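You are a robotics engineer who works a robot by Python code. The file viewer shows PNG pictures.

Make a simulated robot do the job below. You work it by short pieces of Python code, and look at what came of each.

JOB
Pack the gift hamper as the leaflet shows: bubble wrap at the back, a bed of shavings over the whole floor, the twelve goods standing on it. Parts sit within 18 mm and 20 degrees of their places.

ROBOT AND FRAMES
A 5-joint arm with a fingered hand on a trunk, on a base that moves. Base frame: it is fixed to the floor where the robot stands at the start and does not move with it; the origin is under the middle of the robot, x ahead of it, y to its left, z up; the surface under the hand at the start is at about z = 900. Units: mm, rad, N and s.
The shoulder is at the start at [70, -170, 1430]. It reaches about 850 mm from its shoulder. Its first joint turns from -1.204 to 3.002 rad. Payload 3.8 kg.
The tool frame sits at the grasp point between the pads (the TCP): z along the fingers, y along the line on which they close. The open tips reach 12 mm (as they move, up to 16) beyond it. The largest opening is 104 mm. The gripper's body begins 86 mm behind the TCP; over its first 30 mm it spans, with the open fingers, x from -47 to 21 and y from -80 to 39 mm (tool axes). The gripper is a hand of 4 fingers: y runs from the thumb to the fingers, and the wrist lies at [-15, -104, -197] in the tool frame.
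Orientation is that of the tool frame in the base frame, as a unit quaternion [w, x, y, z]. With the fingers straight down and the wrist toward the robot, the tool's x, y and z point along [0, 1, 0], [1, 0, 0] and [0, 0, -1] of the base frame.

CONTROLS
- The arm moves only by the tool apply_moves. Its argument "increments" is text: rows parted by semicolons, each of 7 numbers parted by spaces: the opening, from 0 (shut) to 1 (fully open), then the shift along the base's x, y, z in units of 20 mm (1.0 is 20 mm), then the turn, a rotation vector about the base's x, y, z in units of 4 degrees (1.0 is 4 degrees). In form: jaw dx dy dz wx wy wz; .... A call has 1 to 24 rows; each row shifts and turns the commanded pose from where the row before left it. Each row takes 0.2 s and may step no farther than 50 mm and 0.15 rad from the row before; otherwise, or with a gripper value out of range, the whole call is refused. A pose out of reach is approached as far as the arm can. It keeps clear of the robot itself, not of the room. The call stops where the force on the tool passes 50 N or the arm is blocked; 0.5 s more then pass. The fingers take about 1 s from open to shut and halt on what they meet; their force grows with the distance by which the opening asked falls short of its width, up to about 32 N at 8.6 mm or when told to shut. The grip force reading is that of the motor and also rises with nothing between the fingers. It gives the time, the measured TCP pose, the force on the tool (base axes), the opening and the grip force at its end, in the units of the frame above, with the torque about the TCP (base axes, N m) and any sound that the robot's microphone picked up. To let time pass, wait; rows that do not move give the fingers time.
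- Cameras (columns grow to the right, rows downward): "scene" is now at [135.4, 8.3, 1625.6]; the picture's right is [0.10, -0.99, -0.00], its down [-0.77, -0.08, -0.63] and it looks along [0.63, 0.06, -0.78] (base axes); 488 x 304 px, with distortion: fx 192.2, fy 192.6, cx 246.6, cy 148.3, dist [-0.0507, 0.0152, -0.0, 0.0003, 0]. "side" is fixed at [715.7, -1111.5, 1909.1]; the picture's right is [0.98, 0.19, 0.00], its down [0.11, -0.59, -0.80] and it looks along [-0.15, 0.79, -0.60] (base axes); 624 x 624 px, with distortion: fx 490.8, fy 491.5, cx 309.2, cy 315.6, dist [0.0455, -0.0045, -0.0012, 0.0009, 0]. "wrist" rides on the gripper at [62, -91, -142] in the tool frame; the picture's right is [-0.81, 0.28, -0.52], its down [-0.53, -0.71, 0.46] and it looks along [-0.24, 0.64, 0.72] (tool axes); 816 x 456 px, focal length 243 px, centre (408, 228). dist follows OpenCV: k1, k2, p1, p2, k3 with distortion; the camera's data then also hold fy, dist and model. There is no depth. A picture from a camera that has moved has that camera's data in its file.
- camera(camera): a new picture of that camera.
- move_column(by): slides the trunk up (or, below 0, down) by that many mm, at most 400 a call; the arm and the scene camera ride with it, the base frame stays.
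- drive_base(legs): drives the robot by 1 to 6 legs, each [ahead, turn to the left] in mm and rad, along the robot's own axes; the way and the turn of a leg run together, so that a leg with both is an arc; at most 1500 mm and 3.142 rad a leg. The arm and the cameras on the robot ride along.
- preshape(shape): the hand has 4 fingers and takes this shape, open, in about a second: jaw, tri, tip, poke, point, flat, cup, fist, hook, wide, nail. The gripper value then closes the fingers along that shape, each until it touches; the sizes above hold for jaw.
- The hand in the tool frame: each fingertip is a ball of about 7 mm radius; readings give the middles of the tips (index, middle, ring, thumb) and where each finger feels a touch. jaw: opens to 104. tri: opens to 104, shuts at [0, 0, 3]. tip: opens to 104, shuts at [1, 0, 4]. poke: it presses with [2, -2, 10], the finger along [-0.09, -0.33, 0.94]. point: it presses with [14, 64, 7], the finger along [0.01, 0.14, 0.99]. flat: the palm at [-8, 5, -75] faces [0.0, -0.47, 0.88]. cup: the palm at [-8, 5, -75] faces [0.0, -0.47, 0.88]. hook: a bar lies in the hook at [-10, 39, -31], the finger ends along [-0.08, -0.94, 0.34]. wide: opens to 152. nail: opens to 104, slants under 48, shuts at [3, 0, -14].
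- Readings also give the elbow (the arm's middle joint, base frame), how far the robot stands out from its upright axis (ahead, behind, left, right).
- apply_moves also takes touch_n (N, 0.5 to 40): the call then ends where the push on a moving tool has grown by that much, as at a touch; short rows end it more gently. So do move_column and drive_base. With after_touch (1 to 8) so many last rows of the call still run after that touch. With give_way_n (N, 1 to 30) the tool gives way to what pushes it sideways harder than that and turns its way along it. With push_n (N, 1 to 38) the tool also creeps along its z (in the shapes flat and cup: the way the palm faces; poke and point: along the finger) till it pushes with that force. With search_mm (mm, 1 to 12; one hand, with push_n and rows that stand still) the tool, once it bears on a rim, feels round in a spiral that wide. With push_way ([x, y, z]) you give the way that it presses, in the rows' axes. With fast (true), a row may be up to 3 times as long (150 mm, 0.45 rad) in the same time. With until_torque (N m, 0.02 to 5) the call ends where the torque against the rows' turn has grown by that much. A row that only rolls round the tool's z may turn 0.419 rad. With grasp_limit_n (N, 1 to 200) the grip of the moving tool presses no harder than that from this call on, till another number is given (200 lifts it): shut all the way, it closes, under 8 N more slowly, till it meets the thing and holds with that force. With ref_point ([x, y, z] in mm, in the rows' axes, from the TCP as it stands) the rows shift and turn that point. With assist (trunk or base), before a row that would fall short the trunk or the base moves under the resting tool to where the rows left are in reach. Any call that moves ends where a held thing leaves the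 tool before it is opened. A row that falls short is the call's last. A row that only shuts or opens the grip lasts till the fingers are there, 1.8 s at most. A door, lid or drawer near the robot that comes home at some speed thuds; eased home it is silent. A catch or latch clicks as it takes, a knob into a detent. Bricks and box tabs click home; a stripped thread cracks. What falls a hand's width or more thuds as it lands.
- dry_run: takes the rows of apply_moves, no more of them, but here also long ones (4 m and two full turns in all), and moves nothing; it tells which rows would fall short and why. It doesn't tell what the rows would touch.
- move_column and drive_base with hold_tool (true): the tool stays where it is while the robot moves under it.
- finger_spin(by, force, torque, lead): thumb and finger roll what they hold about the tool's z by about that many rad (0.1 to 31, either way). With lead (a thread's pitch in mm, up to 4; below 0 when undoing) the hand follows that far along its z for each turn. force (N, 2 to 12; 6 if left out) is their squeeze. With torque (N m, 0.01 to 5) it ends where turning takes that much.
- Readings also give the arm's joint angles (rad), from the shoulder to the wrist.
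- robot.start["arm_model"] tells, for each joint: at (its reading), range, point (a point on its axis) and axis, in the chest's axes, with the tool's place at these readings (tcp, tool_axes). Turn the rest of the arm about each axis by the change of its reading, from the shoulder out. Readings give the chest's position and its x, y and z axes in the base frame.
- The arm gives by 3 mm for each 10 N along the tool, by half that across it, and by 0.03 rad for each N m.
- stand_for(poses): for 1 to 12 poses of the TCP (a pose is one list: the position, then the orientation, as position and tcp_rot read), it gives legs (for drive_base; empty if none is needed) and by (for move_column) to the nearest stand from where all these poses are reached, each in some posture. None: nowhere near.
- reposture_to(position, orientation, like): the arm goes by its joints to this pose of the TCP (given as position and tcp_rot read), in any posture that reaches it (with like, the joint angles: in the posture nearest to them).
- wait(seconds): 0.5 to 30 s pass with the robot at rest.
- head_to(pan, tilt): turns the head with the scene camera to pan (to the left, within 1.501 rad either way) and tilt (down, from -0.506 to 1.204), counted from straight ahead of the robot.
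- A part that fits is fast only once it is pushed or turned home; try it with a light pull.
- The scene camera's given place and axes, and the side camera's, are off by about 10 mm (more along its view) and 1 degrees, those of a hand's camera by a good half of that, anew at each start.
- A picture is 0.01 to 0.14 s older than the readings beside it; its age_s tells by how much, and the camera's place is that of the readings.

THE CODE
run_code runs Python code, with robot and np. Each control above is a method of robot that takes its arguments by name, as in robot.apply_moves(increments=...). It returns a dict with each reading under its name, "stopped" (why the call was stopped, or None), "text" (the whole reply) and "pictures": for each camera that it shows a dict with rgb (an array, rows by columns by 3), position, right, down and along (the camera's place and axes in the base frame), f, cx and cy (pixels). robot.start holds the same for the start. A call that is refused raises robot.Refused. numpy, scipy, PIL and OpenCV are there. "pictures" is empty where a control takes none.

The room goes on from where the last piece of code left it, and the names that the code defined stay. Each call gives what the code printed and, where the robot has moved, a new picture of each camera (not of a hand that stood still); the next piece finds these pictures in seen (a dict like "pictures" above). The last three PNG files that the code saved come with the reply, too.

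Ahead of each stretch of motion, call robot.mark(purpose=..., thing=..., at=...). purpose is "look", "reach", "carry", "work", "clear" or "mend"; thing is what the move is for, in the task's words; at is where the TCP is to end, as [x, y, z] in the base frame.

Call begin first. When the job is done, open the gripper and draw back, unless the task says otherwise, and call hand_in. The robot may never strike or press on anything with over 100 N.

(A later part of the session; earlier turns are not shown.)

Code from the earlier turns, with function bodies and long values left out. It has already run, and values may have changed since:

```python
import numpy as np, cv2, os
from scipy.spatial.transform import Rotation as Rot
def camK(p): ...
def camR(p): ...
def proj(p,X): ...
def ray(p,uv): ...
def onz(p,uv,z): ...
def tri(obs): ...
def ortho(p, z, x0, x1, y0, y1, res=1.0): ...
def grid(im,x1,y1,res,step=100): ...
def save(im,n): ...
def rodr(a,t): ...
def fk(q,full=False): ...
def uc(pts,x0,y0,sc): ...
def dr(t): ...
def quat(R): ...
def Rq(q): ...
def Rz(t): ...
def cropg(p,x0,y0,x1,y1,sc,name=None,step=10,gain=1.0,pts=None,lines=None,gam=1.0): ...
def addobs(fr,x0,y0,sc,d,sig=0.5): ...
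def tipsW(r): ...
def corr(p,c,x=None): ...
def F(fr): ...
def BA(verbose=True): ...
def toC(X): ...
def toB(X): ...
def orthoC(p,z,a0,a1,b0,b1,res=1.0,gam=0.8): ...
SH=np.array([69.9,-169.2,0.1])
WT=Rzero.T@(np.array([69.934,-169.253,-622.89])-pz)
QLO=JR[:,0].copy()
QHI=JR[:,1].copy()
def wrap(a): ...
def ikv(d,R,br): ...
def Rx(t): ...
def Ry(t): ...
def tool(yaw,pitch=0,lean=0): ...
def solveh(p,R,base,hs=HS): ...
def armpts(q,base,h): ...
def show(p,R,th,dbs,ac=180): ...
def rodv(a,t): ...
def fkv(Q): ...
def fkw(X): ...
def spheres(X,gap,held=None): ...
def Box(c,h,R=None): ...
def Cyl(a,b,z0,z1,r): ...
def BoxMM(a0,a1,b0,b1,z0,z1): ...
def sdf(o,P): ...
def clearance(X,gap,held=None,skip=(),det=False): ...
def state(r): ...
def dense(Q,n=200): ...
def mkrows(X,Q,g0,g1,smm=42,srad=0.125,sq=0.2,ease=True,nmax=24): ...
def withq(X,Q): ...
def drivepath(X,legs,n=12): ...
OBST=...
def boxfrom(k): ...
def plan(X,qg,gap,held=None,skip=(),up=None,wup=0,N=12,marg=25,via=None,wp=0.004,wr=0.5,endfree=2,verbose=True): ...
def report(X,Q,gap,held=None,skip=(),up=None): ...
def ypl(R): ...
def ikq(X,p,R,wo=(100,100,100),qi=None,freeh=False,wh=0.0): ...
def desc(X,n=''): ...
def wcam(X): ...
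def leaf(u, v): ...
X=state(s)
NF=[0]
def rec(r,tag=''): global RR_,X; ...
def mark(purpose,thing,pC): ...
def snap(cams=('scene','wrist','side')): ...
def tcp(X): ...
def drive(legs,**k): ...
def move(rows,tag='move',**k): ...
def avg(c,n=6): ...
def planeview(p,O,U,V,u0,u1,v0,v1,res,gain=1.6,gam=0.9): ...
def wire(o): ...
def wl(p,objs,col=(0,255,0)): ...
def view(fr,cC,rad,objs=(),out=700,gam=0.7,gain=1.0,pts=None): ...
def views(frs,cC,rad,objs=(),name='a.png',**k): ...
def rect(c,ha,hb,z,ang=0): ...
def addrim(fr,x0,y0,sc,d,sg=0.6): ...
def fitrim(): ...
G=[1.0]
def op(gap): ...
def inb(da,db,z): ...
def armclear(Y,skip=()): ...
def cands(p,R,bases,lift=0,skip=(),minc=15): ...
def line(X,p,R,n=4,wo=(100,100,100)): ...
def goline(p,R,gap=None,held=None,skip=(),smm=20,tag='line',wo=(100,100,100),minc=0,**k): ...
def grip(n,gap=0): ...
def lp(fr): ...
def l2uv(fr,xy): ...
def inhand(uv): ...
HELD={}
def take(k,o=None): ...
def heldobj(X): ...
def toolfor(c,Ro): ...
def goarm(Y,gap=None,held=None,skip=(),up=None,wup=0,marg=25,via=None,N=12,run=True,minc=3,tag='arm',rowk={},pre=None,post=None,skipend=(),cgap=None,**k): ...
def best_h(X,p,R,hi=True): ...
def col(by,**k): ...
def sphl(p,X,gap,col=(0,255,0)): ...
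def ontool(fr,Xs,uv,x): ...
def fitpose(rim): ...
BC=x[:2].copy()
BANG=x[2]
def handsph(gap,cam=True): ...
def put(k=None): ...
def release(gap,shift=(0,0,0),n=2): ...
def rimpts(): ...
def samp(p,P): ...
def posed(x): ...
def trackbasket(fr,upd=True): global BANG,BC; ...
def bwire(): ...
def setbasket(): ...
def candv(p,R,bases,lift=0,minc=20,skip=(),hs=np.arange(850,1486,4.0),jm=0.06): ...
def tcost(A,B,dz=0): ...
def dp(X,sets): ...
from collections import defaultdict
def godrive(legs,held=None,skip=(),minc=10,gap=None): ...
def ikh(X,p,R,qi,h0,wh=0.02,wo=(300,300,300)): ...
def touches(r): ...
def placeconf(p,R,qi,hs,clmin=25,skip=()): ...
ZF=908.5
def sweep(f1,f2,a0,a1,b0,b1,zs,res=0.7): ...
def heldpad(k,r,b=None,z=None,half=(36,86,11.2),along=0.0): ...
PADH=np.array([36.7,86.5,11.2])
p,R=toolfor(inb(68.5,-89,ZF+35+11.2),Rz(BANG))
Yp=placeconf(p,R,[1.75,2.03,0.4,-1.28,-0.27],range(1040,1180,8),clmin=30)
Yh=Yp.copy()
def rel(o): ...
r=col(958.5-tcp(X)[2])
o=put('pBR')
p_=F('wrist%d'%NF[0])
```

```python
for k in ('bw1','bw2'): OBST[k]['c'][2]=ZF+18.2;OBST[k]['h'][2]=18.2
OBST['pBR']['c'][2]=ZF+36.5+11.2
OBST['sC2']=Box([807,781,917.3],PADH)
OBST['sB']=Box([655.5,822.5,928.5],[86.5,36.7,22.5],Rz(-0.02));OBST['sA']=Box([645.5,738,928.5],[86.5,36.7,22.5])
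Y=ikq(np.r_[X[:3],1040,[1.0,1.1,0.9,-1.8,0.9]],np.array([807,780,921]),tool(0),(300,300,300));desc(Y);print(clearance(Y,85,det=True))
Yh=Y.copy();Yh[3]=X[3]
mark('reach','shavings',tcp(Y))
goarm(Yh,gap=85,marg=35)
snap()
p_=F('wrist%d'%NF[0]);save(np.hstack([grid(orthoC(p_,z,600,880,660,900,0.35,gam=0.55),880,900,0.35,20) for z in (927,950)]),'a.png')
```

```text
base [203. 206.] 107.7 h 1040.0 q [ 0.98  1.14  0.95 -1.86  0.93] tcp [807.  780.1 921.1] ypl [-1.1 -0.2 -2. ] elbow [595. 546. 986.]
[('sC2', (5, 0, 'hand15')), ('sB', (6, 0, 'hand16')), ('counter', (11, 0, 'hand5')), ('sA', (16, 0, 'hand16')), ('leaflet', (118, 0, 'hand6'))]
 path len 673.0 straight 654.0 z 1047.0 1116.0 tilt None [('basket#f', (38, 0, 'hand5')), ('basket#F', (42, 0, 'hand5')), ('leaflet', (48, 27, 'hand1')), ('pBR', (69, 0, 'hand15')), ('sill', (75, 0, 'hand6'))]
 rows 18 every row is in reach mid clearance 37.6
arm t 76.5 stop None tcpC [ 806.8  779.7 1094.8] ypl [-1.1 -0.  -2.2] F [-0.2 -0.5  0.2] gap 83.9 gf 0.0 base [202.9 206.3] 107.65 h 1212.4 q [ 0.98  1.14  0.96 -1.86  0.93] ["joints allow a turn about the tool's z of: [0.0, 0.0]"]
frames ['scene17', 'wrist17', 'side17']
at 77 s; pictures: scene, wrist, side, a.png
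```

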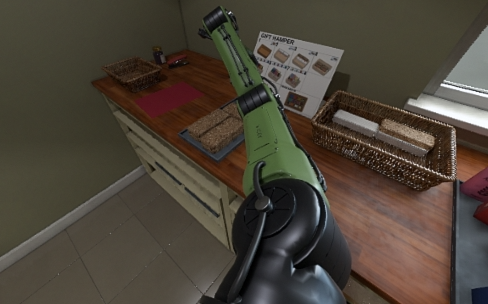

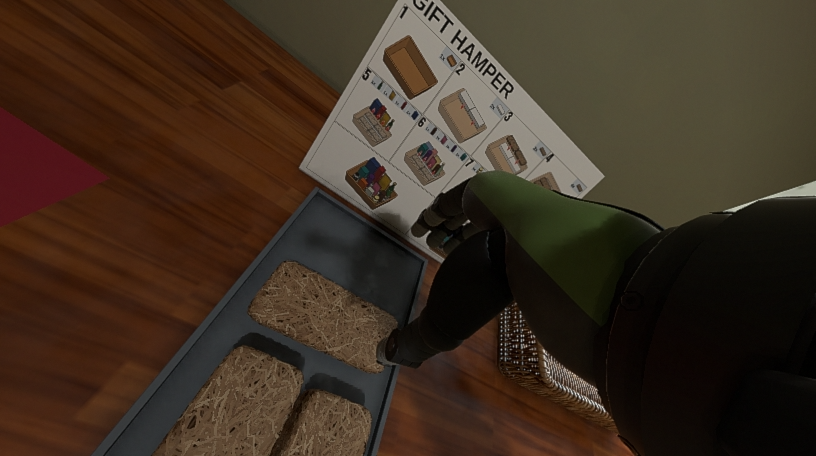

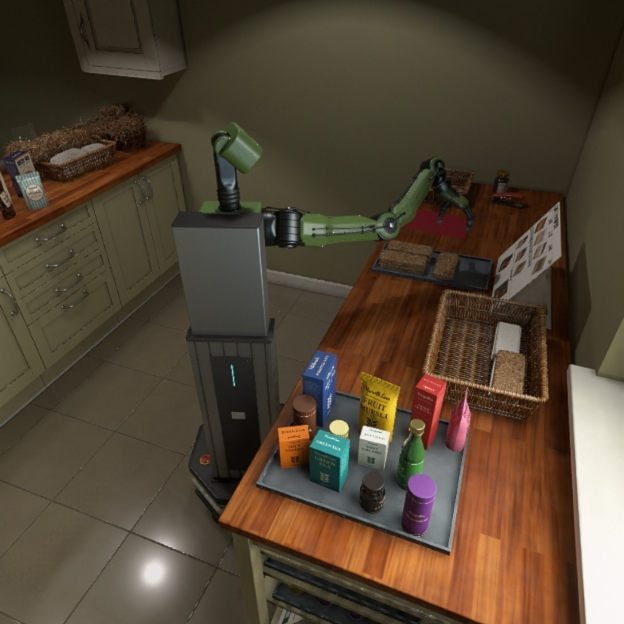

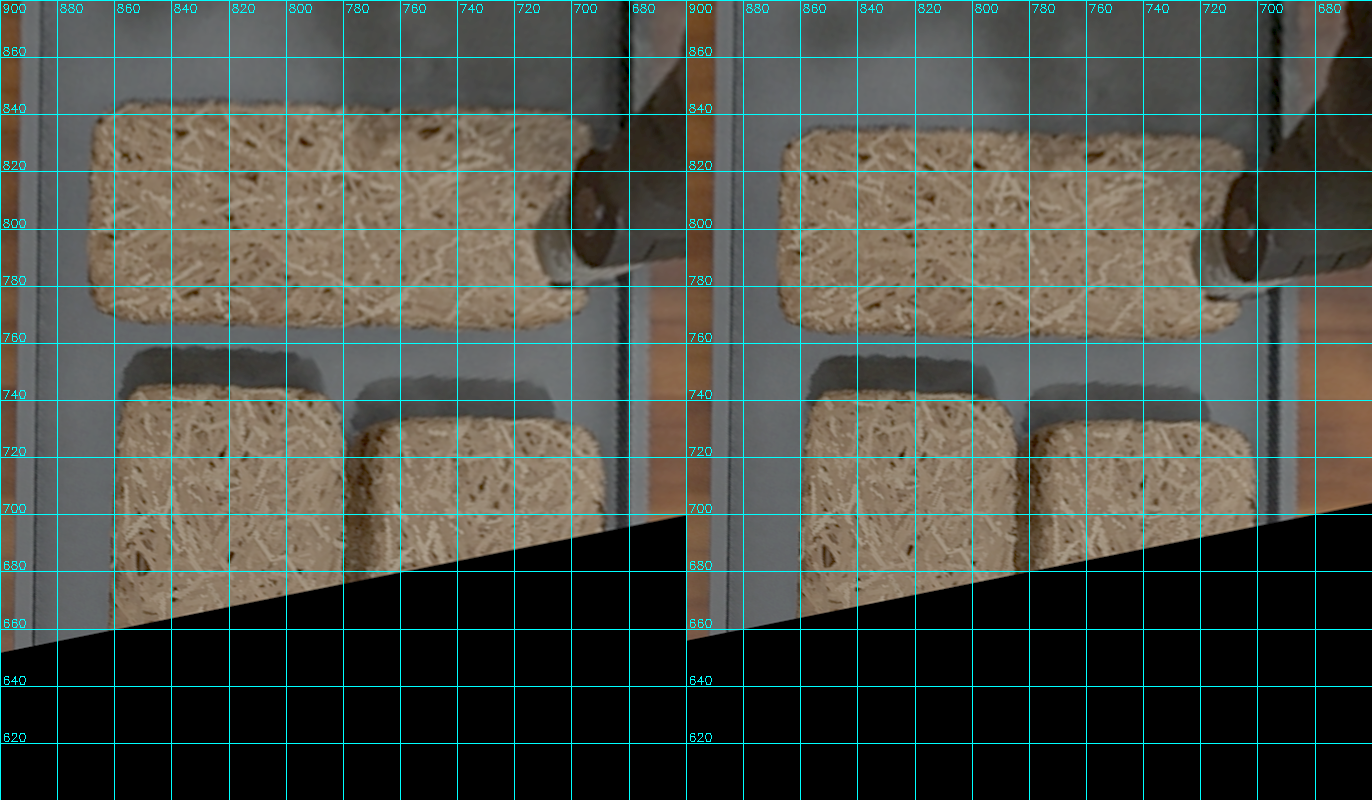

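```python
col(920-tcp(X)[2])
r=grip(8)
o=heldpad('sC2',r,z=917.3,half=PADH);o['c'][1]=781.5;take('sC2',o)
p,R=toolfor(inb(66,89.5,ZF+36.5+11.2),Rz(BANG));print(p,ypl(R))
Yp=placeconf(p,R,[1.54,1.8,0.45,-1.4,0.06],range(980,1100,8),clmin=35);print(clearance(Yp,68,HELD['S'],det=True))
mark('carry','shavings',p)
col(max(Yp[3]+95,X[3]+90)-X[3])
Yh=Yp.copy();Yh[3]=X[3]
goarm(Yh,held=HELD['S'],up=HELD['up'],wup=0.7,marg=35)
print(rel(heldobj(X)))
snap(('wrist',));p_=F('wrist%d'%NF[0]);_=cropg(p_,200,140,600,456,3,'a.png',gam=0.65,gain=1.1,lines=wl(p_,[heldobj(X),OBST['pBR']],(255,0,0)))
```

```text
col t 79.1 stop None tcpC [806.  779.3 920.7] ypl [-1.1 -0.  -2. ] F [-0.6  0.1 -0.2] gap 83.9 gf 0.1 base [203. 205.] 107.65 h 1038.3 q [ 0.98  1.14  0.96 -1.86  0.93] []
grip t 80.2 stop None tcpC [806.1 779.9 918.9] ypl [-1. -0. -2.] F [-0.2  0.3  0.1] gap 70.9 gf 6.2 base [202.9 205.4] 107.66 h 1036.7 q [ 0.98  1.14  0.96 -1.86  0.93] ['mean force: [0.01, 0.06, 0.12]', 'touch: [[6.6, 34.6, 4.3], -, -, [0.6, -40.1, 2.5]]', "joints allow a turn about the tool's z of: [0.0, 0.0]"]
[[6.1, 40.1, 3.7], [-11.2, 41.7, 4.2], [-27.7, 42.0, 0.3], [2.0, -46.2, 2.5]]
width 74.7 mid -2.75
held sC2 [ 1.6 -2.8  1.5] 40
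[1053.484  353.004  957.8  ] [ 0.713 -0.013 -2.002]
err 0.3 armclear 50 base [203. 205.] 107.7 h 1020.0 q [ 1.52  1.86  0.45 -1.39  0.01] tcp [1053.5  353.   957.8] ypl [ 0.7  0.2 -2. ] elbow [ 682.  333. 1054.]
[('bw2', (0, 0, 'held')), ('basket#F', (2, 0, 'hand6')), ('pBR', (4, 0, 'held')), ('basket#f', (6, 0, 'hand7')), ('bw1', (7, 0, 'held'))]
col t 81.7 stop None tcpC [ 808.1  780.  1007.7] ypl [-0.9 -0.1 -2. ] F [-0.2  0.3 -0.5] gap 67.9 gf 7.8 base [204.8 205.4] 107.65 h 1125.2 q [ 0.98  1.14  0.96 -1.86  0.93] ['touch: [[5.6, 34.8, 4.1], [-10.9, 34.7, 3.6], [-27.8, 34.0, 0.3], [0.7, -38.9, 2.6]]']
 path len 530.0 straight 497.0 z 1008.0 1115.0 tilt 1.8 [('leaflet', (34, 49, 'held')), ('sB', (53, 0, 'hand15')), ('basket#f', (54, 59, 'hand5')), ('basket#l', (57, 59, 'held')), ('basket#F', (58, 59, 'hand5'))]
 rows 15 every row is in reach mid clearance 34.0
arm t 85.8 stop None tcpC [1052.8  353.9 1064.2] ypl [ 0.8  0.1 -2.3] F [-0.4 -0.2 -0.6] gap 67.8 gf 7.8 base [202.7 205.9] 107.65 h 1125.2 q [ 1.52  1.85  0.45 -1.39  0.02] ['touch: [[5.4, 35.5, 3.9], [-11.2, 35.2, 3.7], [-28.3, 33.3, -0.4], [1.0, -39.3, 2.6]]', "joints allow a turn about the tool's z of: [0.0, 0.0]"]
(array([  65.3,   90.4, 1062.6]), array([-0.3, -0.2, -0.1]))
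frames ['wrist18']
at 86 s; pictures: scene, wrist, side, a.png
```

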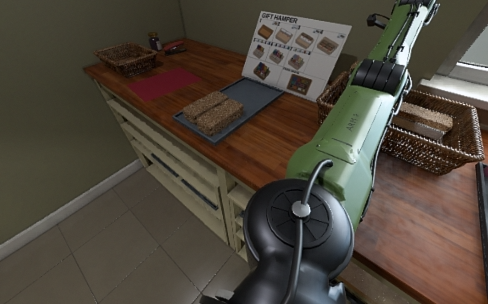

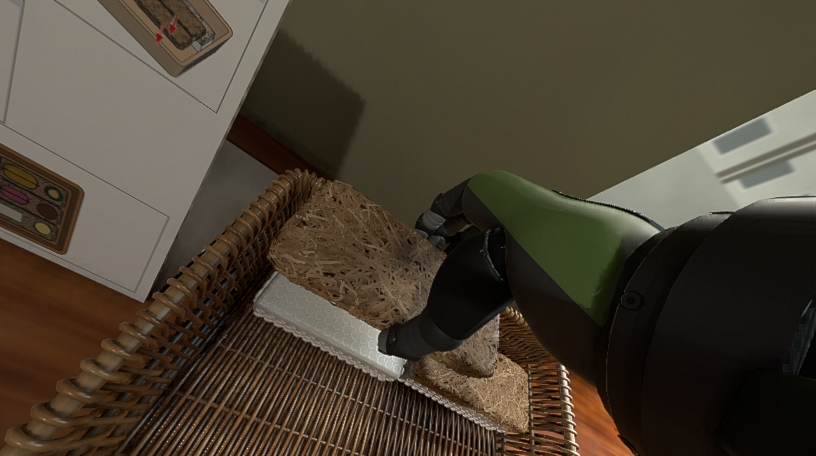

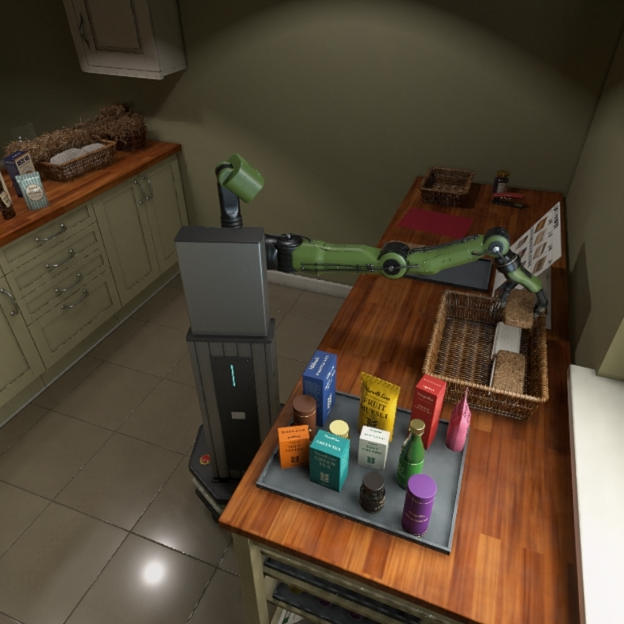

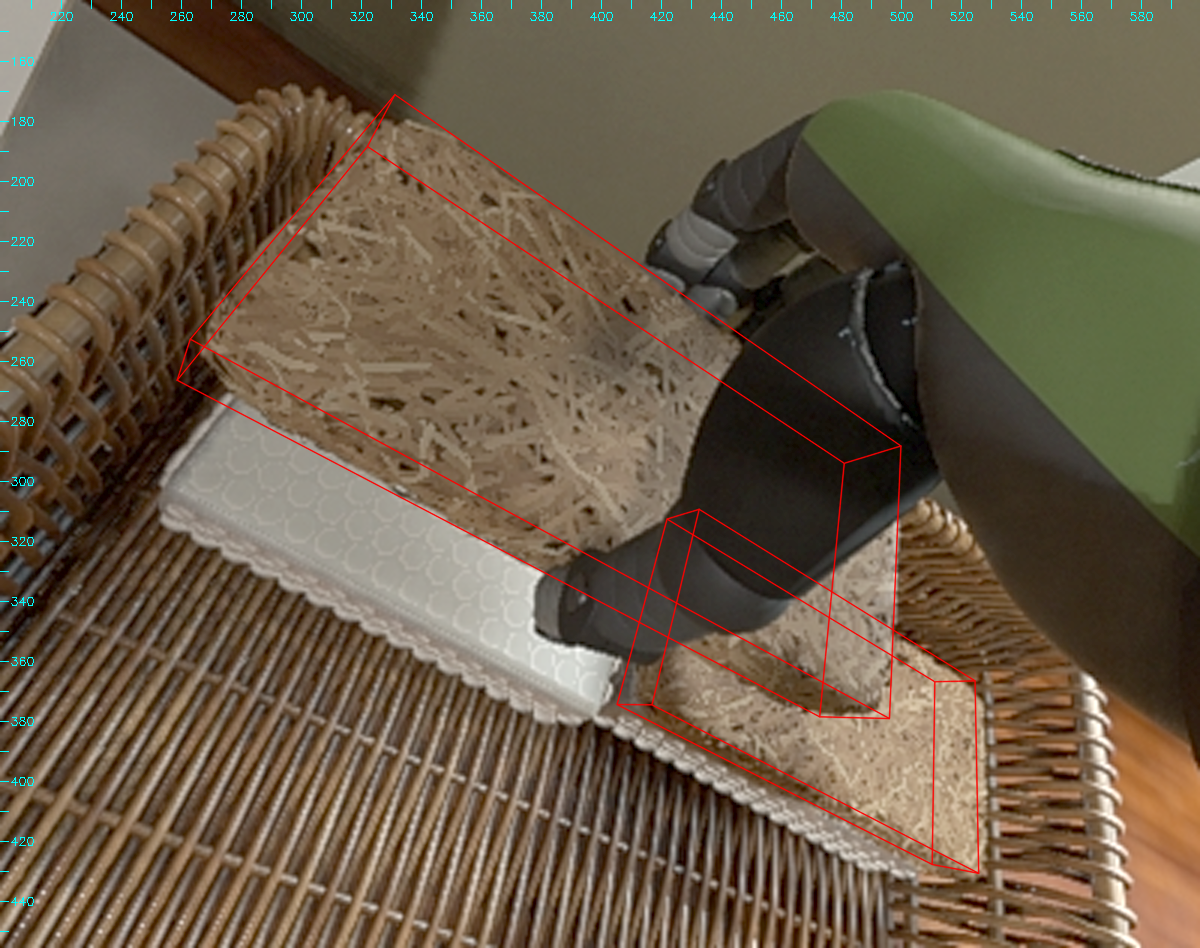

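```python
def grip(n,gap=0,k=2):
    r=rec(robot.apply_moves(increments='; '.join(['%.3f 0 0 0 0 0 0'%op(gap)]*k),grasp_limit_n=n),'grip');G[0]=op(gap);return r
r=col(959-tcp(X)[2])
mark('clear','shavings',tcp(X)+[-2,0,100])
o=put('pBL');o['c'][2]=ZF+36.5+11.2
release(83,(-3,0,0));col(95)
snap();trackbasket('side%d'%NF[0])
p_=F('wrist%d'%NF[0]);_=cropg(p_,200,140,600,456,3,'a.png',gam=0.65,gain=1.1,lines=wl(p_,[OBST['pBL'],OBST['pBR']],(255,0,0)))
save(np.hstack([grid(orthoC(F(f),950,540,780,680,900,0.35,gam=0.55),780,900,0.35,20) for f in ('wrist1','scene2')]),'b.png')
```

```text
col t 87.5 stop None tcpC [1052.6  354.8  961.2] ypl [ 0.6 -0.  -1.8] F [ 0.1 -0.6  2.1] gap 67.8 gf 7.7 base [203.2 205. ] 107.66 h 1022.7 q [ 1.52  1.85  0.46 -1.4   0.02] ['touch: [[5.8, 35.5, 3.6], [-10.0, 34.5, 4.5], [-27.7, 34.1, 0.6], [0.3, -38.8, 3.6]]']
put pBL [1049.8  356.3  959.6] rel [65.2 91.3] 0.0
open t 88.7 stop None tcpC [1051.2  355.   958.3] ypl [ 0.6  0.3 -2. ] F [-0.8 -0.1 -1. ] gap 81.4 gf 0.0 base [202.9 205.1] 107.65 h 1015.3 q [ 1.52  1.85  0.47 -1.41  0.02] ["joints allow a turn about the tool's z of: [0.0, 0.0]"]
col t 90.4 stop None tcpC [1051.   354.1 1054.2] ypl [ 0.6 -0.1 -1.9] F [-0.5 -0.1  0.4] gap 81.3 gf 0.1 base [203.6 204.2] 107.65 h 1110.7 q [ 1.52  1.85  0.48 -1.41  0.02] []
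frames ['scene19', 'wrist19', 'side19']
basket side19 [986.  264.5] 0.59 cost 25.2
at 90 s; pictures: scene, wrist, side, a.png, b.png
```

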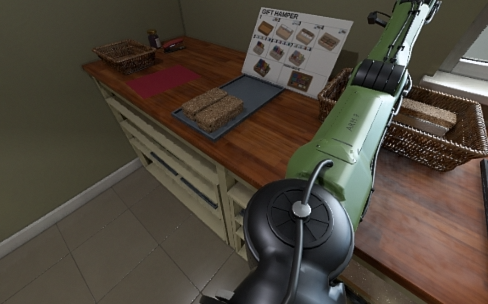

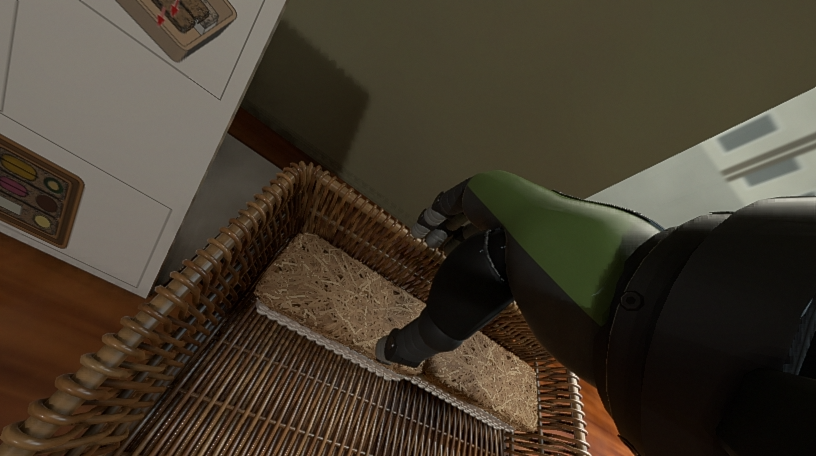

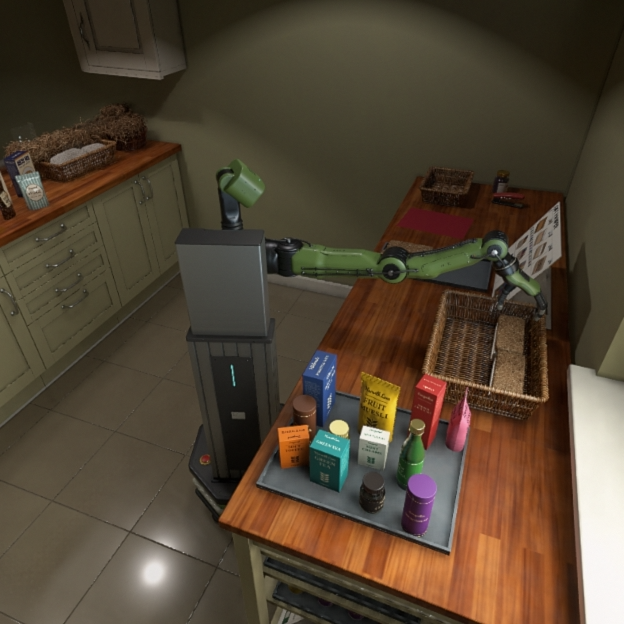

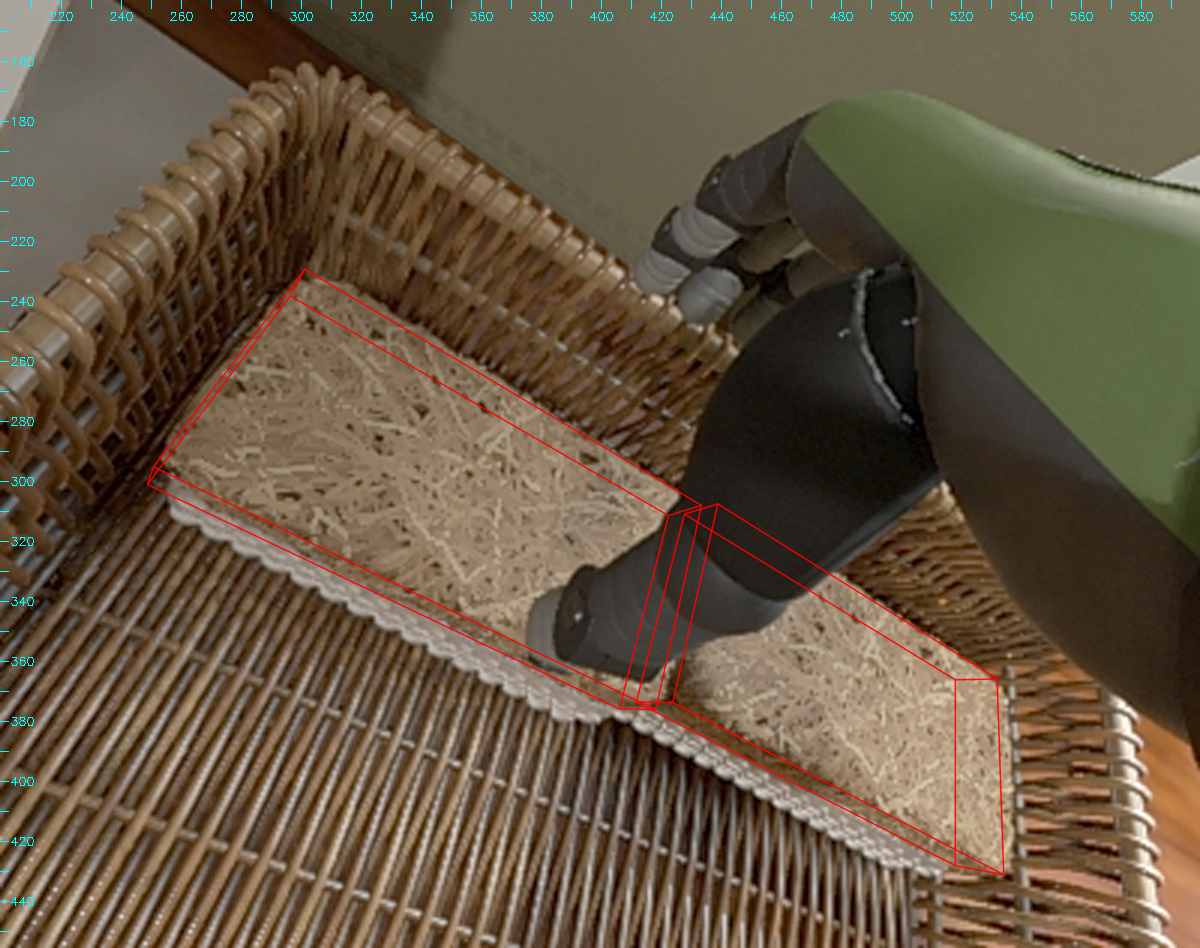

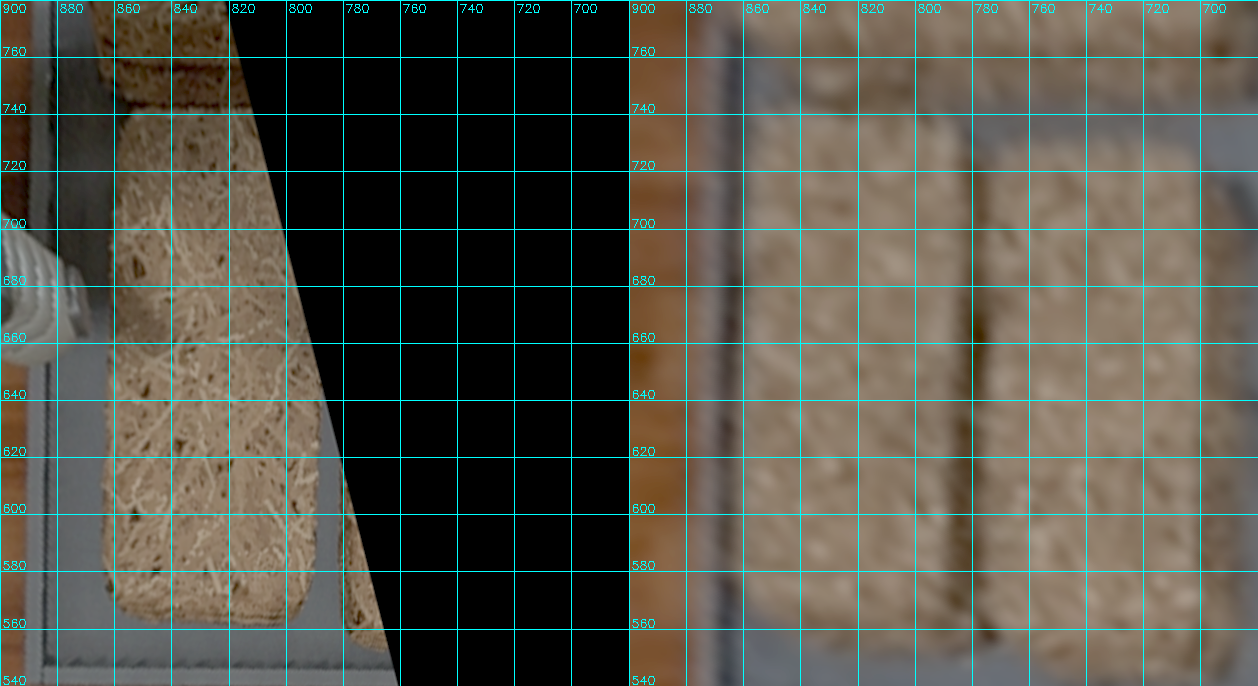

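```python
for k in ('sA','sB'): OBST.pop(k)
OBST['sB1']=Box([655.5,824.5,939.8],PADH,Rz(np.radians(88.3)));OBST['sB2']=Box([654,824,917.3],PADH,Rz(np.radians(88.3)))
OBST['sA1']=Box([645.5,740,939.8],PADH,Rz(np.radians(88.5)));OBST['sA2']=Box([645.5,740,917.3],PADH,Rz(np.radians(88.5)))
ba=np.degrees(BANG)
bases=[(203,X[1]+b,np.radians(t)) for b in range(-500,701,20) for t in range(-10,146,5)]
def cs(p,Rs,lift=110,minc=22,**k): return np.vstack([candv(p,R,bases,lift=lift,minc=minc,**k) for R in Rs])
SS={}
SS['sB1']=cs([655,825,943],[tool(88.3)]);SS['sA1']=cs([645,740,943],[tool(88.5),tool(-91.5)]);SS['sB2']=cs([655,825,921],[tool(88.3)]);SS['sA2']=cs([645,740,921],[tool(88.5),tool(-91.5)])
SS['ML']=cs(inb(-32,89,937),[tool(ba,17)]);SS['MR']=cs(inb(-30,-89,937),[tool(ba,17)]);SS['FL']=cs(inb(-74,89,944),[tool(ba)]);SS['FR']=cs(inb(-74,-89,944),[tool(ba)])
print({k:len(v) for k,v in SS.items()})
out=[]
for order in (['ML','MR','FL','FR'],['MR','ML','FL','FR'],['ML','MR','FR','FL'],['MR','ML','FR','FL'],['ML','FL','MR','FR'],['MR','FR','ML','FL']):
    names=[n for pr in zip(['sB1','sA1','sB2','sA2'],order) for n in pr]
    sol,tot=dp(X,[SS[n] for n in names]);out.append((tot,names,sol))
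out.sort(key=lambda t:t[0]);print([round(t[0],1) for t in out])
for tot,names,sol in out[:2]:
    print(tot)
    for n,Y in zip(names,sol): desc(Y,n)
```

```text
{'sB1': 210, 'sA1': 225, 'sB2': 209, 'sA2': 235, 'ML': 264, 'MR': 191, 'FL': 169, 'FR': 121}
[np.float64(17.7), np.float64(17.8), np.float64(17.9), np.float64(17.9), np.float64(18.1), np.float64(18.2)]
17.673516926020618
sB1 base [203. 204.] 90.0 h 1179.0 q [-0.95  2.43  1.28  0.26  2.45] tcp [655.1 824.8 943. ] ypl [88.3 -0.   0. ] elbow [ 595.  499. 1305.]
MR base [203. 684.] 35.0 h 1168.0 q [-0.77  1.62  0.48  0.61  2.02] tcp [953.8 173.1 933.9] ypl [ 0.3 15.9 -0.3] elbow [ 579.  327. 1160.]
sA1 base [203. 684.] 35.0 h 1212.0 q [-0.66  2.27  2.3  -0.04  1.58] tcp [645.  739.8 943. ] ypl [88.5 -0.   0. ] elbow [ 636.  464. 1367.]
ML base [203. 684.] 30.0 h 1246.0 q [-0.78  1.76  1.33 -0.18  2.1 ] tcp [953.  353.1 937. ] ypl [ 0.6 17.   0. ] elbow [ 572.  317. 1270.]
sB2 base [203. 684.] 45.0 h 1184.0 q [-0.65  2.3   2.27 -0.11  1.75] tcp [655.  824.8 921. ] ypl [88.3 -0.   0. ] elbow [ 665.  549. 1346.]
FR base [203. 684.] 35.0 h 1191.0 q [-1.06  1.71  0.37  0.85  2.22] tcp [912.8 174.7 944.1] ypl [ 0.6 -0.   0. ] elbow [ 595.  342. 1188.]
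sA2 base [203. 684.] 35.0 h 1190.0 q [-0.66  2.27  2.3  -0.04  1.58] tcp [645.  739.8 921. ] ypl [88.5 -0.   0. ] elbow [ 636.  464. 1345.]
FL base [203. 684.] 10.0 h 1210.0 q [-1.06  2.5   1.22  0.19  2.64] tcp [910.9 352.6 944. ] ypl [ 0.6 -0.   0. ] elbow [ 585.  374. 1316.]
17.785492187027934
sB1 base [203. 204.] 90.0 h 1179.0 q [-0.95  2.43  1.28  0.26  2.45] tcp [655.1 824.8 943. ] ypl [88.3 -0.   0. ] elbow [ 595.  499. 1305.]
MR base [203. 684.] 35.0 h 1168.0 q [-0.77  1.62  0.48  0.61  2.02] tcp [953.8 173.1 933.9] ypl [ 0.3 15.9 -0.3] elbow [ 579.  327. 1160.]
sA1 base [203. 684.] 35.0 h 1212.0 q [-0.66  2.27  2.3  -0.04  1.58] tcp [645.  739.8 943. ] ypl [88.5 -0.   0. ] elbow [ 636.  464. 1367.]
FR base [203. 684.] 35.0 h 1191.0 q [-1.06  1.71  0.37  0.85  2.22] tcp [912.8 174.7 944.1] ypl [ 0.6 -0.   0. ] elbow [ 595.  342. 1188.]
sB2 base [203. 684.] 45.0 h 1184.0 q [-0.65  2.3   2.27 -0.11  1.75] tcp [655.  824.8 921. ] ypl [88.3 -0.   0. ] elbow [ 665.  549. 1346.]
ML base [203. 684.] 25.0 h 1207.0 q [-0.81  1.95  1.37 -0.16  2.23] tcp [953.  353.1 937. ] ypl [ 0.6 17.   0. ] elbow [ 572.  321. 1271.]
sA2 base [203. 684.] 35.0 h 1190.0 q [-0.66  2.27  2.3  -0.04  1.58] tcp [645.  739.8 921. ] ypl [88.5 -0.   0. ] elbow [ 636.  464. 1345.]
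FL base [203. 684.] 10.0 h 1210.0 q [-1.06  2.5   1.22  0.19  2.64] tcp [910.9 352.6 944. ] ypl [ 0.6 -0.   0. ] elbow [ 585.  374. 1316.]
at 90 s; pictures: none, as the robot has not moved
```

```python
poses={'sB1':([655,825,943],88.3,0),'sA1':([645,740,943],88.5,0),'sB2':([655,825,921],88.3,0),'sA2':([645,740,921],88.5,0),
 'ML':(inb(-32,89,937),ba,17),'MR':(inb(-30,-89,937),ba,17),'FL':(inb(-74,89,944),ba,0),'FR':(inb(-74,-89,944),ba,0)}
bases2=[(203,b,np.radians(t)) for b in range(520,760,10) for t in range(20,62,2)]
tab=defaultdict(dict)
for n,(p,yw,pi) in poses.items():
    S=candv(p,tool(yw,pi),bases2,lift=110,minc=22,jm=0.03)
    S=S[S[:,4]<0]
    for Y in S:
        k=(int(Y[1]),int(round(np.degrees(Y[2]))));m=min((Y[4:]-QLO).min(),(QHI-Y[4:]).min())
        tab[k].setdefault(n,[]).append((round(m,2),int(Y[3])))
res=[(len(v),min(max(u)[0] for u in v.values()),k) for k,v in tab.items()];res.sort(reverse=True)
for n,m,k in res[:12]: print(n,m,k,{a:[(float(x),y) for x,y in u] for a,u in tab[k].items()})
```

```text
6 0.14 (730, 44) {'sB1': [(0.27, 1266)], 'sA1': [(0.16, 1358)], 'sB2': [(0.27, 1244)], 'sA2': [(0.16, 1336)], 'ML': [(0.51, 1367)], 'FL': [(0.14, 1364)]}
6 0.14 (720, 44) {'sB1': [(0.26, 1252)], 'sA1': [(0.18, 1349)], 'sB2': [(0.26, 1230)], 'sA2': [(0.18, 1328)], 'ML': [(0.54, 1371)], 'FL': [(0.14, 1367)]}
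6 0.13 (740, 44) {'sB1': [(0.28, 1279)], 'sA1': [(0.14, 1367)], 'sB2': [(0.28, 1257)], 'sA2': [(0.14, 1345)], 'ML': [(0.47, 1361)], 'FL': [(0.13, 1359)]}
6 0.09 (750, 36) {'sB1': [(0.23, 1184)], 'sA1': [(0.23, 1318)], 'sB2': [(0.23, 1162)], 'sA2': [(0.23, 1296)], 'ML': [(0.48, 1292)], 'FL': [(0.09, 1326)]}
6 0.08 (740, 36) {'sB1': [(0.17, 1154)], 'sA1': [(0.25, 1307)], 'sB2': [(0.17, 1132)], 'sA2': [(0.25, 1285)], 'ML': [(0.48, 1295)], 'FL': [(0.08, 1330)]}
6 0.08 (730, 36) {'sB1': [(0.09, 1107)], 'sA1': [(0.28, 1295)], 'sB2': [(0.09, 1085)], 'sA2': [(0.28, 1273)], 'ML': [(0.48, 1297)], 'FL': [(0.08, 1333)]}
6 0.07 (720, 38) {'sB1': [(0.14, 1143)], 'sA1': [(0.27, 1302)], 'sB2': [(0.14, 1121)], 'sA2': [(0.27, 1280)], 'ML': [(0.5, 1316)], 'FL': [(0.07, 1345)]}
6 0.06 (710, 40) {'sB1': [(0.18, 1166)], 'sA1': [(0.25, 1308)], 'sB2': [(0.18, 1144)], 'sA2': [(0.25, 1286)], 'ML': [(0.54, 1337)], 'FL': [(0.06, 1355)]}
6 0.06 (660, 44) {'sB1': [(0.06, 1107)], 'sA1': [(0.26, 1285)], 'sB2': [(0.06, 1085)], 'sA2': [(0.26, 1263)], 'MR': [(0.06, 1242)], 'FR': [(0.09, 1256)]}
6 0.05 (710, 38) {'sB1': [(0.05, 1084)], 'sA1': [(0.28, 1290)], 'sB2': [(0.05, 1062)], 'sA2': [(0.28, 1268)], 'ML': [(0.5, 1317)], 'FL': [(0.07, 1347)]}
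6 0.05 (690, 32) {'sA1': [(0.19, 1163)], 'sA2': [(0.19, 1141)], 'ML': [(0.4, 1262)], 'MR': [(0.21, 1135)], 'FL': [(0.05, 1328)], 'FR': [(0.05, 1162)]}
6 0.05 (630, 48) {'sB1': [(0.09, 1134)], 'sA1': [(0.26, 1287)], 'sB2': [(0.09, 1112)], 'sA2': [(0.26, 1265)], 'MR': [(0.05, 1298)], 'FR': [(0.14, 1308)]}
at 90 s; pictures: none, as the robot has not moved
```

```python
def slack(p,R,base,hs=np.arange(1000,1380,10.),jm=0.05,br=None):
    """least out-of-plane angle (deg) over trunk heights, with joints inside their limits"""
    Rb=Rz(base[2]);W=Rb.T@(np.array(p,float)+R@WT-np.array([base[0],base[1],0]))-SH
    d=W-np.c_[0*hs,0*hs,hs];best=(99,None)
    for b in ((0,1) if br is None else br):
        q,g,ok=ikv(d,Rb.T@R,b);ok&=(q>QLO+jm).all(1)&(q<QHI-jm).all(1)
        if ok.any():
            i=np.where(ok)[0][np.abs(g[ok]).argmin()];e=np.degrees(np.arcsin(abs(g[i])))
            if e<best[0]: best=(e,np.r_[base,hs[i],q[i]])
    return best
res=[]
for b in range(620,760,5):
    for t in range(26,52,1):
        E={n:slack(p,tool(yw,pi),(203,b,np.radians(t))) for n,(p,yw,pi) in poses.items()}
        res.append((max(e[0] for e in E.values()),b,t,E))
res.sort(key=lambda t:t[0])
for m,b,t,E in res[:12]: print(round(m,1),b,t,{n:(round(float(e[0]),1),int(e[1][3])) for n,e in E.items() if e[1] is not None})
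```

```text
35.5 625 38 {'sB1': (35.5, 1370), 'sA1': (0.8, 1100), 'sB2': (35.0, 1370), 'sA2': (0.9, 1080), 'ML': (4.3, 1310), 'MR': (0.6, 1270), 'FL': (4.4, 1350), 'FR': (17.6, 1300)}
35.6 620 26 {'sB1': (20.7, 1270), 'sA1': (35.6, 1370), 'sB2': (20.7, 1250), 'sA2': (35.4, 1370), 'ML': (0.7, 1220), 'MR': (0.0, 1180), 'FL': (3.0, 1300), 'FR': (1.0, 1250)}
35.7 620 39 {'sB1': (35.7, 1370), 'sA1': (0.0, 1110), 'sB2': (35.2, 1370), 'sA2': (0.1, 1090), 'ML': (0.7, 1310), 'MR': (0.9, 1280), 'FL': (1.7, 1360), 'FR': (16.5, 1310)}
35.9 640 36 {'sB1': (35.9, 1370), 'sA1': (2.0, 1110), 'sB2': (35.5, 1370), 'sA2': (2.1, 1090), 'ML': (1.2, 1290), 'MR': (6.7, 1250), 'FL': (4.6, 1340), 'FR': (28.9, 1280)}
36.1 635 37 {'sB1': (36.1, 1370), 'sA1': (0.2, 1090), 'sB2': (35.6, 1370), 'sA2': (0.1, 1070), 'ML': (3.8, 1300), 'MR': (4.4, 1260), 'FL': (2.3, 1350), 'FR': (25.1, 1290)}
36.3 630 38 {'sB1': (36.3, 1370), 'sA1': (0.1, 1120), 'sB2': (35.8, 1370), 'sA2': (0.2, 1100), 'ML': (3.5, 1310), 'MR': (2.9, 1270), 'FL': (4.5, 1350), 'FR': (22.4, 1300)}
36.3 655 34 {'sB1': (36.3, 1370), 'sA1': (3.8, 1130), 'sB2': (35.9, 1370), 'sA2': (4.0, 1110), 'ML': (3.1, 1280), 'MR': (11.8, 1220), 'FL': (4.5, 1330), 'FR': (1.2, 1250)}
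36.5 625 39 {'sB1': (36.5, 1370), 'sA1': (0.4, 1140), 'sB2': (35.9, 1370), 'sA2': (0.3, 1110), 'ML': (3.2, 1320), 'MR': (2.0, 1280), 'FL': (1.6, 1360), 'FR': (1.5, 1300)}
36.5 625 26 {'sB1': (21.6, 1280), 'sA1': (36.5, 1370), 'sB2': (21.5, 1250), 'sA2': (36.3, 1370), 'ML': (0.8, 1220), 'MR': (1.2, 1180), 'FL': (2.9, 1300), 'FR': (0.3, 1250)}
36.5 650 35 {'sB1': (36.5, 1370), 'sA1': (0.3, 1080), 'sB2': (36.1, 1370), 'sA2': (0.3, 1060), 'ML': (5.2, 1290), 'MR': (7.2, 1230), 'FL': (2.5, 1340), 'FR': (1.1, 1260)}
36.7 620 40 {'sB1': (36.7, 1370), 'sA1': (0.1, 1150), 'sB2': (36.1, 1370), 'sA2': (0.3, 1130), 'ML': (0.4, 1320), 'MR': (1.5, 1290), 'FL': (4.0, 1360), 'FR': (10.1, 1310)}
36.7 645 36 {'sB1': (36.7, 1370), 'sA1': (0.2, 1110), 'sB2': (36.2, 1370), 'sA2': (0.2, 1080), 'ML': (7.1, 1300), 'MR': (2.8, 1240), 'FL': (4.6, 1340), 'FR': (0.1, 1270)}
at 90 s; pictures: none, as the robot has not moved
```

```python
out=[]
for b in range(650,751,10):
    bs=[(203,b,np.radians(t)) for t in range(6,62,2)];S={}
    for n,(p,yw,pi) in poses.items():
        s_=candv(p,tool(yw,pi),bs,lift=110,minc=22,jm=0.11,hs=np.arange(1000,1380,1.));S[n]=s_[s_[:,4]<0]
    if min(len(v) for v in S.values())==0: print(b,[n for n,v in S.items() if not len(v)]);continue
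    for order in (['ML','MR','FL','FR'],['MR','ML','FL','FR'],['ML','MR','FR','FL'],['MR','ML','FR','FL']):
        names=[n for pr in zip(['sB1','sA1','sB2','sA2'],order) for n in pr]
        sol,tot=dp(S['sB1'][0],[S[n] for n in names]);out.append((tot,b,names,sol))
out.sort(key=lambda t:t[0]);print([(round(t[0],1),t[1]) for t in out[:10]])
for n,Y in zip(*out[0][2:]): desc(Y,n)
```

```text
650 ['FL']
660 ['FL']
670 ['FL', 'FR']
680 ['FL', 'FR']
690 ['FL', 'FR']
700 ['MR', 'FL', 'FR']
710 ['MR', 'FL', 'FR']
720 ['MR', 'FR']
730 ['MR', 'FR']
740 ['MR', 'FR']
750 ['MR', 'FR']
[]
Traceback (most recent call last):
  File "code61", line 12, in <module>
    for n,Y in zip(*out[0][2:]): desc(Y,n)
                    ~~~^^^
IndexError: list index out of range
at 90 s; pictures: none, as the robot has not moved
```

```python
out=[]
for b in range(650,751,10):
    bs=[(203,b,np.radians(t)) for t in range(6,62,2)];S={}
    for n,(p,yw,pi) in poses.items():
        s_=candv(p,tool(yw,pi),bs,lift=110,minc=22,jm=0.05 if n[0]=='F' else 0.12,hs=np.arange(1000,1380,1.));S[n]=s_[s_[:,4]<0]
    if min(len(v) for v in S.values())==0: print(b,[n for n,v in S.items() if not len(v)]);continue
    for order in (['ML','MR','FL','FR'],['MR','ML','FL','FR'],['ML','MR','FR','FL'],['MR','ML','FR','FL']):
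        names=[n for pr in zip(['sB1','sA1','sB2','sA2'],order) for n in pr]
        sol,tot=dp(S['sB1'][0],[S[n] for n in names]);out.append((tot,b,names,sol))
out.sort(key=lambda t:t[0]);print([(round(float(t[0]),1),t[1]) for t in out[:10]])
for n,Y in zip(*out[0][2:]): desc(Y,n)
```

```text
700 ['MR', 'FR']
710 ['MR', 'FR']
720 ['MR', 'FR']
730 ['MR', 'FR']
740 ['MR', 'FR']
750 ['MR', 'FR']
[(10.9, 660), (11.0, 650), (11.0, 680), (11.1, 670), (11.1, 650), (11.1, 660), (11.2, 650), (11.2, 660), (11.2, 650), (11.3, 670)]
sB1 base [203. 660.] 46.0 h 1171.0 q [-0.56  2.39  2.27 -0.06  1.87] tcp [655.  824.8 943. ] ypl [88.3 -0.   0. ] elbow [ 649.  546. 1365.]
MR base [203. 660.] 38.0 h 1229.0 q [-0.7   1.5   0.56  0.49  1.91] tcp [956.9 175.2 937.1] ypl [ 0.6 17.   0. ] elbow [ 576.  307. 1191.]
sA1 base [203. 660.] 38.0 h 1212.0 q [-0.66  2.28  2.31 -0.08  1.62] tcp [645.  739.8 943. ] ypl [88.5 -0.   0. ] elbow [ 646.  464. 1368.]
ML base [203. 660.] 38.0 h 1313.0 q [-0.69  1.48  1.27 -0.21  1.88] tcp [953.  353.1 937. ] ypl [ 0.6 17.   0. ] elbow [ 572.  305. 1269.]
sB2 base [203. 660.] 60.0 h 1310.0 q [-0.91  1.82  2.15 -0.28  1.42] tcp [655.  824.8 921. ] ypl [88.3 -0.   0. ] elbow [ 712.  544. 1338.]
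FL base [203. 660.] 42.0 h 1372.0 q [-1.09  1.65  1.17 -0.01  2.27] tcp [910.9 352.6 944. ] ypl [ 0.6 -0.  -0. ] elbow [ 622.  355. 1358.]
sA2 base [203. 660.] 42.0 h 1243.0 q [-0.8   2.11  2.27 -0.17  1.48] tcp [645.  739.8 921. ] ypl [88.5 -0.   0. ] elbow [ 671.  462. 1344.]
FR base [203. 660.] 42.0 h 1257.0 q [-1.04  1.54  0.44  0.73  2.15] tcp [912.9 174.8 944.1] ypl [0.6 0.  0. ] elbow [ 599.  332. 1226.]
at 90 s; pictures: none, as the robot has not moved
```

```python
Yg=out[0][3][0].copy()
mark('reach','shavings',tcp(Yg))
Yh=X.copy();Yh[3]=1245;Yh[4:]=Yg[4:]
X_=X.copy();X_[3]=1245;Q=plan(X_,Yg[4:],82,marg=50);rows,_=mkrows(X_,Q,G[0],op(82));print(len(rows))
for x in withq(X_,Q)[::2]: desc(x)
def arcto(X,a,b,th):
    ch=np.arctan2(b-X[1],a-X[0]);dl=2*wrap(ch-X[2]);ln=np.hypot(b-X[1],a-X[0])/np.sinc(dl/2/np.pi)
    return [[ln,dl],[0,th-X[2]-dl]]
legs=arcto(X,203,660,Yg[2]);print(legs);DP=drivepath(Yh,legs);print(clearance(DP,82,det=True));print(fkw(DP[::3])[0].round())
```

```text
path len 1209.0 straight 861.0 z 1017.0 1218.0 tilt None [('leaflet', (72, 5, 'hand1')), ('sB1', (92, 41, 'hand15')), ('sA1', (106, 42, 'hand15')), ('wall', (114, 0, 'hand7')), ('sB2', (114, 41, 'hand15'))]
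33
 base [204. 204.] 107.7 h 1245.0 q [ 1.52  1.85  0.48 -1.41  0.02] tcp [1051.   354.1 1188.5] ypl [ 0.6  0.  -2. ] elbow [ 683.  333. 1279.]
 base [204. 204.] 107.7 h 1245.0 q [ 1.06  1.53  0.68 -1.55  0.3 ] tcp [ 994.8  576.1 1218. ] ypl [  8.8   7.3 -17.9] elbow [ 659.  450. 1265.]
 base [204. 204.] 107.7 h 1245.0 q [ 0.58  1.36  1.13 -1.5   0.59] tcp [ 901.7  753.4 1193.3] ypl [ 29.7  26.  -28.6] elbow [ 640.  484. 1201.]
 base [204. 204.] 107.7 h 1245.0 q [ 0.13  1.37  1.6  -1.29  0.89] tcp [ 755.8  859.9 1141.9] ypl [ 65.3  37.2 -36. ] elbow [ 649.  459. 1181.]
 base [204. 204.] 107.7 h 1245.0 q [-0.25  1.56  1.93 -0.94  1.2 ] tcp [ 570.6  882.7 1085.6] ypl [101.   34.1 -34.4] elbow [ 659.  452. 1236.]
 base [204. 204.] 107.7 h 1245.0 q [-0.48  1.92  2.13 -0.53  1.53] tcp [ 389.4  822.4 1038.7] ypl [127.9  21.6 -20.5] elbow [ 623.  495. 1334.]
 base [204. 204.] 107.7 h 1245.0 q [-0.56  2.39  2.27 -0.06  1.87] tcp [ 273.2  680.3 1017.1] ypl [150.  -0.   0.] elbow [ 516.  543. 1440.]
[[np.float64(463.00697710910396), np.float64(-0.6135619581727179)], [0, np.float64(-0.4625006469578268)]]
[('sB1', (56, 24, 'hand5')), ('sA1', (56, 24, 'hand15')), ('sB2', (78, 24, 'hand5')), ('sA2', (79, 24, 'hand15')), ('counter', (107, 12, 'hand5'))]
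[[ 273.  680. 1017.]
 [ 319.  777. 1017.]
 [ 378.  865. 1017.]
 [ 451.  943. 1017.]
 [ 534. 1009. 1017.]
 [ 572.  969. 1017.]
 [ 605.  924. 1017.]
 [ 633.  876. 1017.]
 [ 655.  825. 1017.]]
at 90 s; pictures: none, as the robot has not moved
```

```python
from scipy.optimize import minimize
def midconf(X,legs,qg,gap,held=None,up=None,wup=0,marg=40,skip=(),wq=130,seeds=None):
    B=drivepath(X,legs,n=5);Xe=B[-1].copy();Xe[4:]=qg;ps=tcp(X);pg=tcp(Xe);qs=X[4:];u=np.linspace(0,1,7)[:,None]
    def parts(q):
        D=B.copy();D[:,4:]=q;A1=withq(X,qs+(q-qs)*u);A2=withq(Xe,q+(qg-q)*u)
        p,R,_=fkw(np.vstack([A1,D,A2]));L=np.linalg.norm(np.diff(p,axis=0),axis=1).sum()
        c=clearance(D,gap,held,skip)[0].min();tilt=0 if up is None else np.degrees(np.arccos(np.clip((R[8]@up)[2],-1,1)))
        return L,np.linalg.norm(q-qs)+np.linalg.norm(qg-q),c,tilt
    def f(q):
        L,J,c,t=parts(q);return L+wq*J+15*max(0,marg-c)+wup*t*t/(1+t/5)
    best=None
    for t in (seeds or (0.15,0.5,0.85)):
        so=minimize(f,qs+(qg-qs)*t,method='Powell',bounds=list(zip(QLO+0.08,QHI-0.08)),options=dict(xtol=0.02,ftol=0.003,maxfev=500))
        if best is None or so.fun<best.fun: best=so
    print(' mid',best.x.round(2),np.round(parts(best.x),1),'| arm first',np.round(parts(qg),1),'| drive first',np.round(parts(qs),1))
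    return best.x
qm=midconf(X_,legs,Yg[4:],82)
Ym=X_.copy();Ym[4:]=qm;desc(Ym);DP=drivepath(Ym,legs);desc(DP[-1]);print(clearance(DP,82,det=True))
Q=plan(X_,qm,82,marg=50);Q2=plan(DP[-1],Yg[4:],82,marg=50)
```

```text
mid [ 0.    1.62  0.94 -1.93  0.42] [1883.4    4.6  121.3    0. ] | arm first [2469.7    3.6   56.     0. ] | drive first [2311.4    3.6   83.8    0. ]
 base [204. 204.] 107.7 h 1245.0 q [ 0.    1.62  0.94 -1.93  0.42] tcp [ 932.3  553.3 1250.4] ypl [ 11.3  21.9 -74.6] elbow [ 658.  453. 1263.]
 base [203. 660.] 46.0 h 1245.0 q [ 0.    1.62  0.94 -1.93  0.42] tcp [ 856.2  184.4 1250.4] ypl [-50.4  21.9 -74.6] elbow [ 638.  379. 1263.]
[('leaflet', (121, 13, 'hand29')), ('wall', (163, 12, 'hand2')), ('basket#l', (168, 19, 'hand29')), ('basket#L', (174, 20, 'hand29')), ('basket#n', (185, 24, 'hand29'))]
 path len 247.0 straight 240.0 z 1189.0 1253.0 tilt None [('leaflet', (112, 19, 'hand1')), ('wall', (114, 0, 'hand7')), ('basket#f', (174, 0, 'hand5')), ('basket#F', (179, 0, 'hand5')), ('sill', (202, 0, 'hand10'))]
 path len 884.0 straight 711.0 z 1016.0 1250.0 tilt None [('sA1', (49, 51, 'hand15')), ('sB1', (50, 52, 'hand15')), ('sA2', (71, 51, 'hand15')), ('sB2', (72, 52, 'hand15')), ('basket#l', (73, 24, 'hand15'))]
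at 90 s; pictures: none, as the robot has not moved
```

```python
mark('reach','shavings',tcp(Yg))
col(1240-X[3])
Yh=X.copy();Yh[4:]=Yg[4:]
goarm(Yh,gap=83,marg=50,rowk=dict(smm=47,srad=0.142,sq=0.25))
godrive(arcto(X,203,660,Yg[2]))
snap()
p_=F('wrist%d'%NF[0]);save(grid(orthoC(p_,950,540,780,680,900,0.3,gam=0.55),780,900,0.3,20),'a.png')
```

```text
col t 92.4 stop None tcpC [1050.1  355.1 1184.3] ypl [ 0.6  0.1 -1.9] F [-0.1  0.5 -0.3] gap 81.3 gf 0.0 base [202.3 205.1] 107.66 h 1241.8 q [ 1.52  1.85  0.47 -1.41  0.02] []
 path len 1209.0 straight 861.0 z 1014.0 1214.0 tilt None [('leaflet', (70, 5, 'hand1')), ('sB1', (89, 41, 'hand15')), ('sA1', (103, 42, 'hand15')), ('sB2', (110, 41, 'hand15')), ('wall', (115, 0, 'hand7'))]
 rows 30 every row is in reach mid clearance 69.8
arm t 93.5 stop None tcpC [1034.7  441.1 1201.6] ypl [ 3.   0.7 -7.7] F [-1.1 -0.1  1.2] gap 81.3 gf 0.0 base [202.7 203.7] 107.65 h 1239.9 q [ 1.36  1.72  0.51 -1.47  0.13] ['out of reach, approached as far as the arm can: row 3 (row 3: the arm is stretched; short by 12.0 mm and 0.017 rad)', "joints allow a turn about the tool's z of: [0.175, 0.0]"]
arm t 94.0 stop None tcpC [1035.2  440.1 1202.2] ypl [ 3.4  0.6 -8.5] F [-0.8  0.4  0.6] gap 81.3 gf 0.1 base [203.6 203.5] 107.65 h 1241.1 q [ 1.35  1.72  0.51 -1.47  0.12] ['out of reach, approached as far as the arm can: row 1 (row 1: the arm is stretched; short by 39.0 mm and 0.122 rad)', "joints allow a turn about the tool's z of: [0.175, 0.0]"]
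 drive [[463.78, -0.61], [0.0, -0.46]] a max 204.0 [('leaflet', (77, 0, 'hand1')), ('red', (110, 24, 'hand5')), ('muesli', (129, 24, 'hand10'))]
drive t 98.8 stop None tcpC [ 804.8   53.3 1203.5] ypl [-58.3   0.3  -8.2] F [-0.4 -0.3 -0.3] gap 81.3 gf 0.1 base [203.7 673.8] 45.85 h 1242.2 q [ 1.35  1.72  0.51 -1.48  0.12] []
frames ['scene20', 'wrist20', 'side20']
at 99 s; pictures: scene, wrist, side, a.png
```

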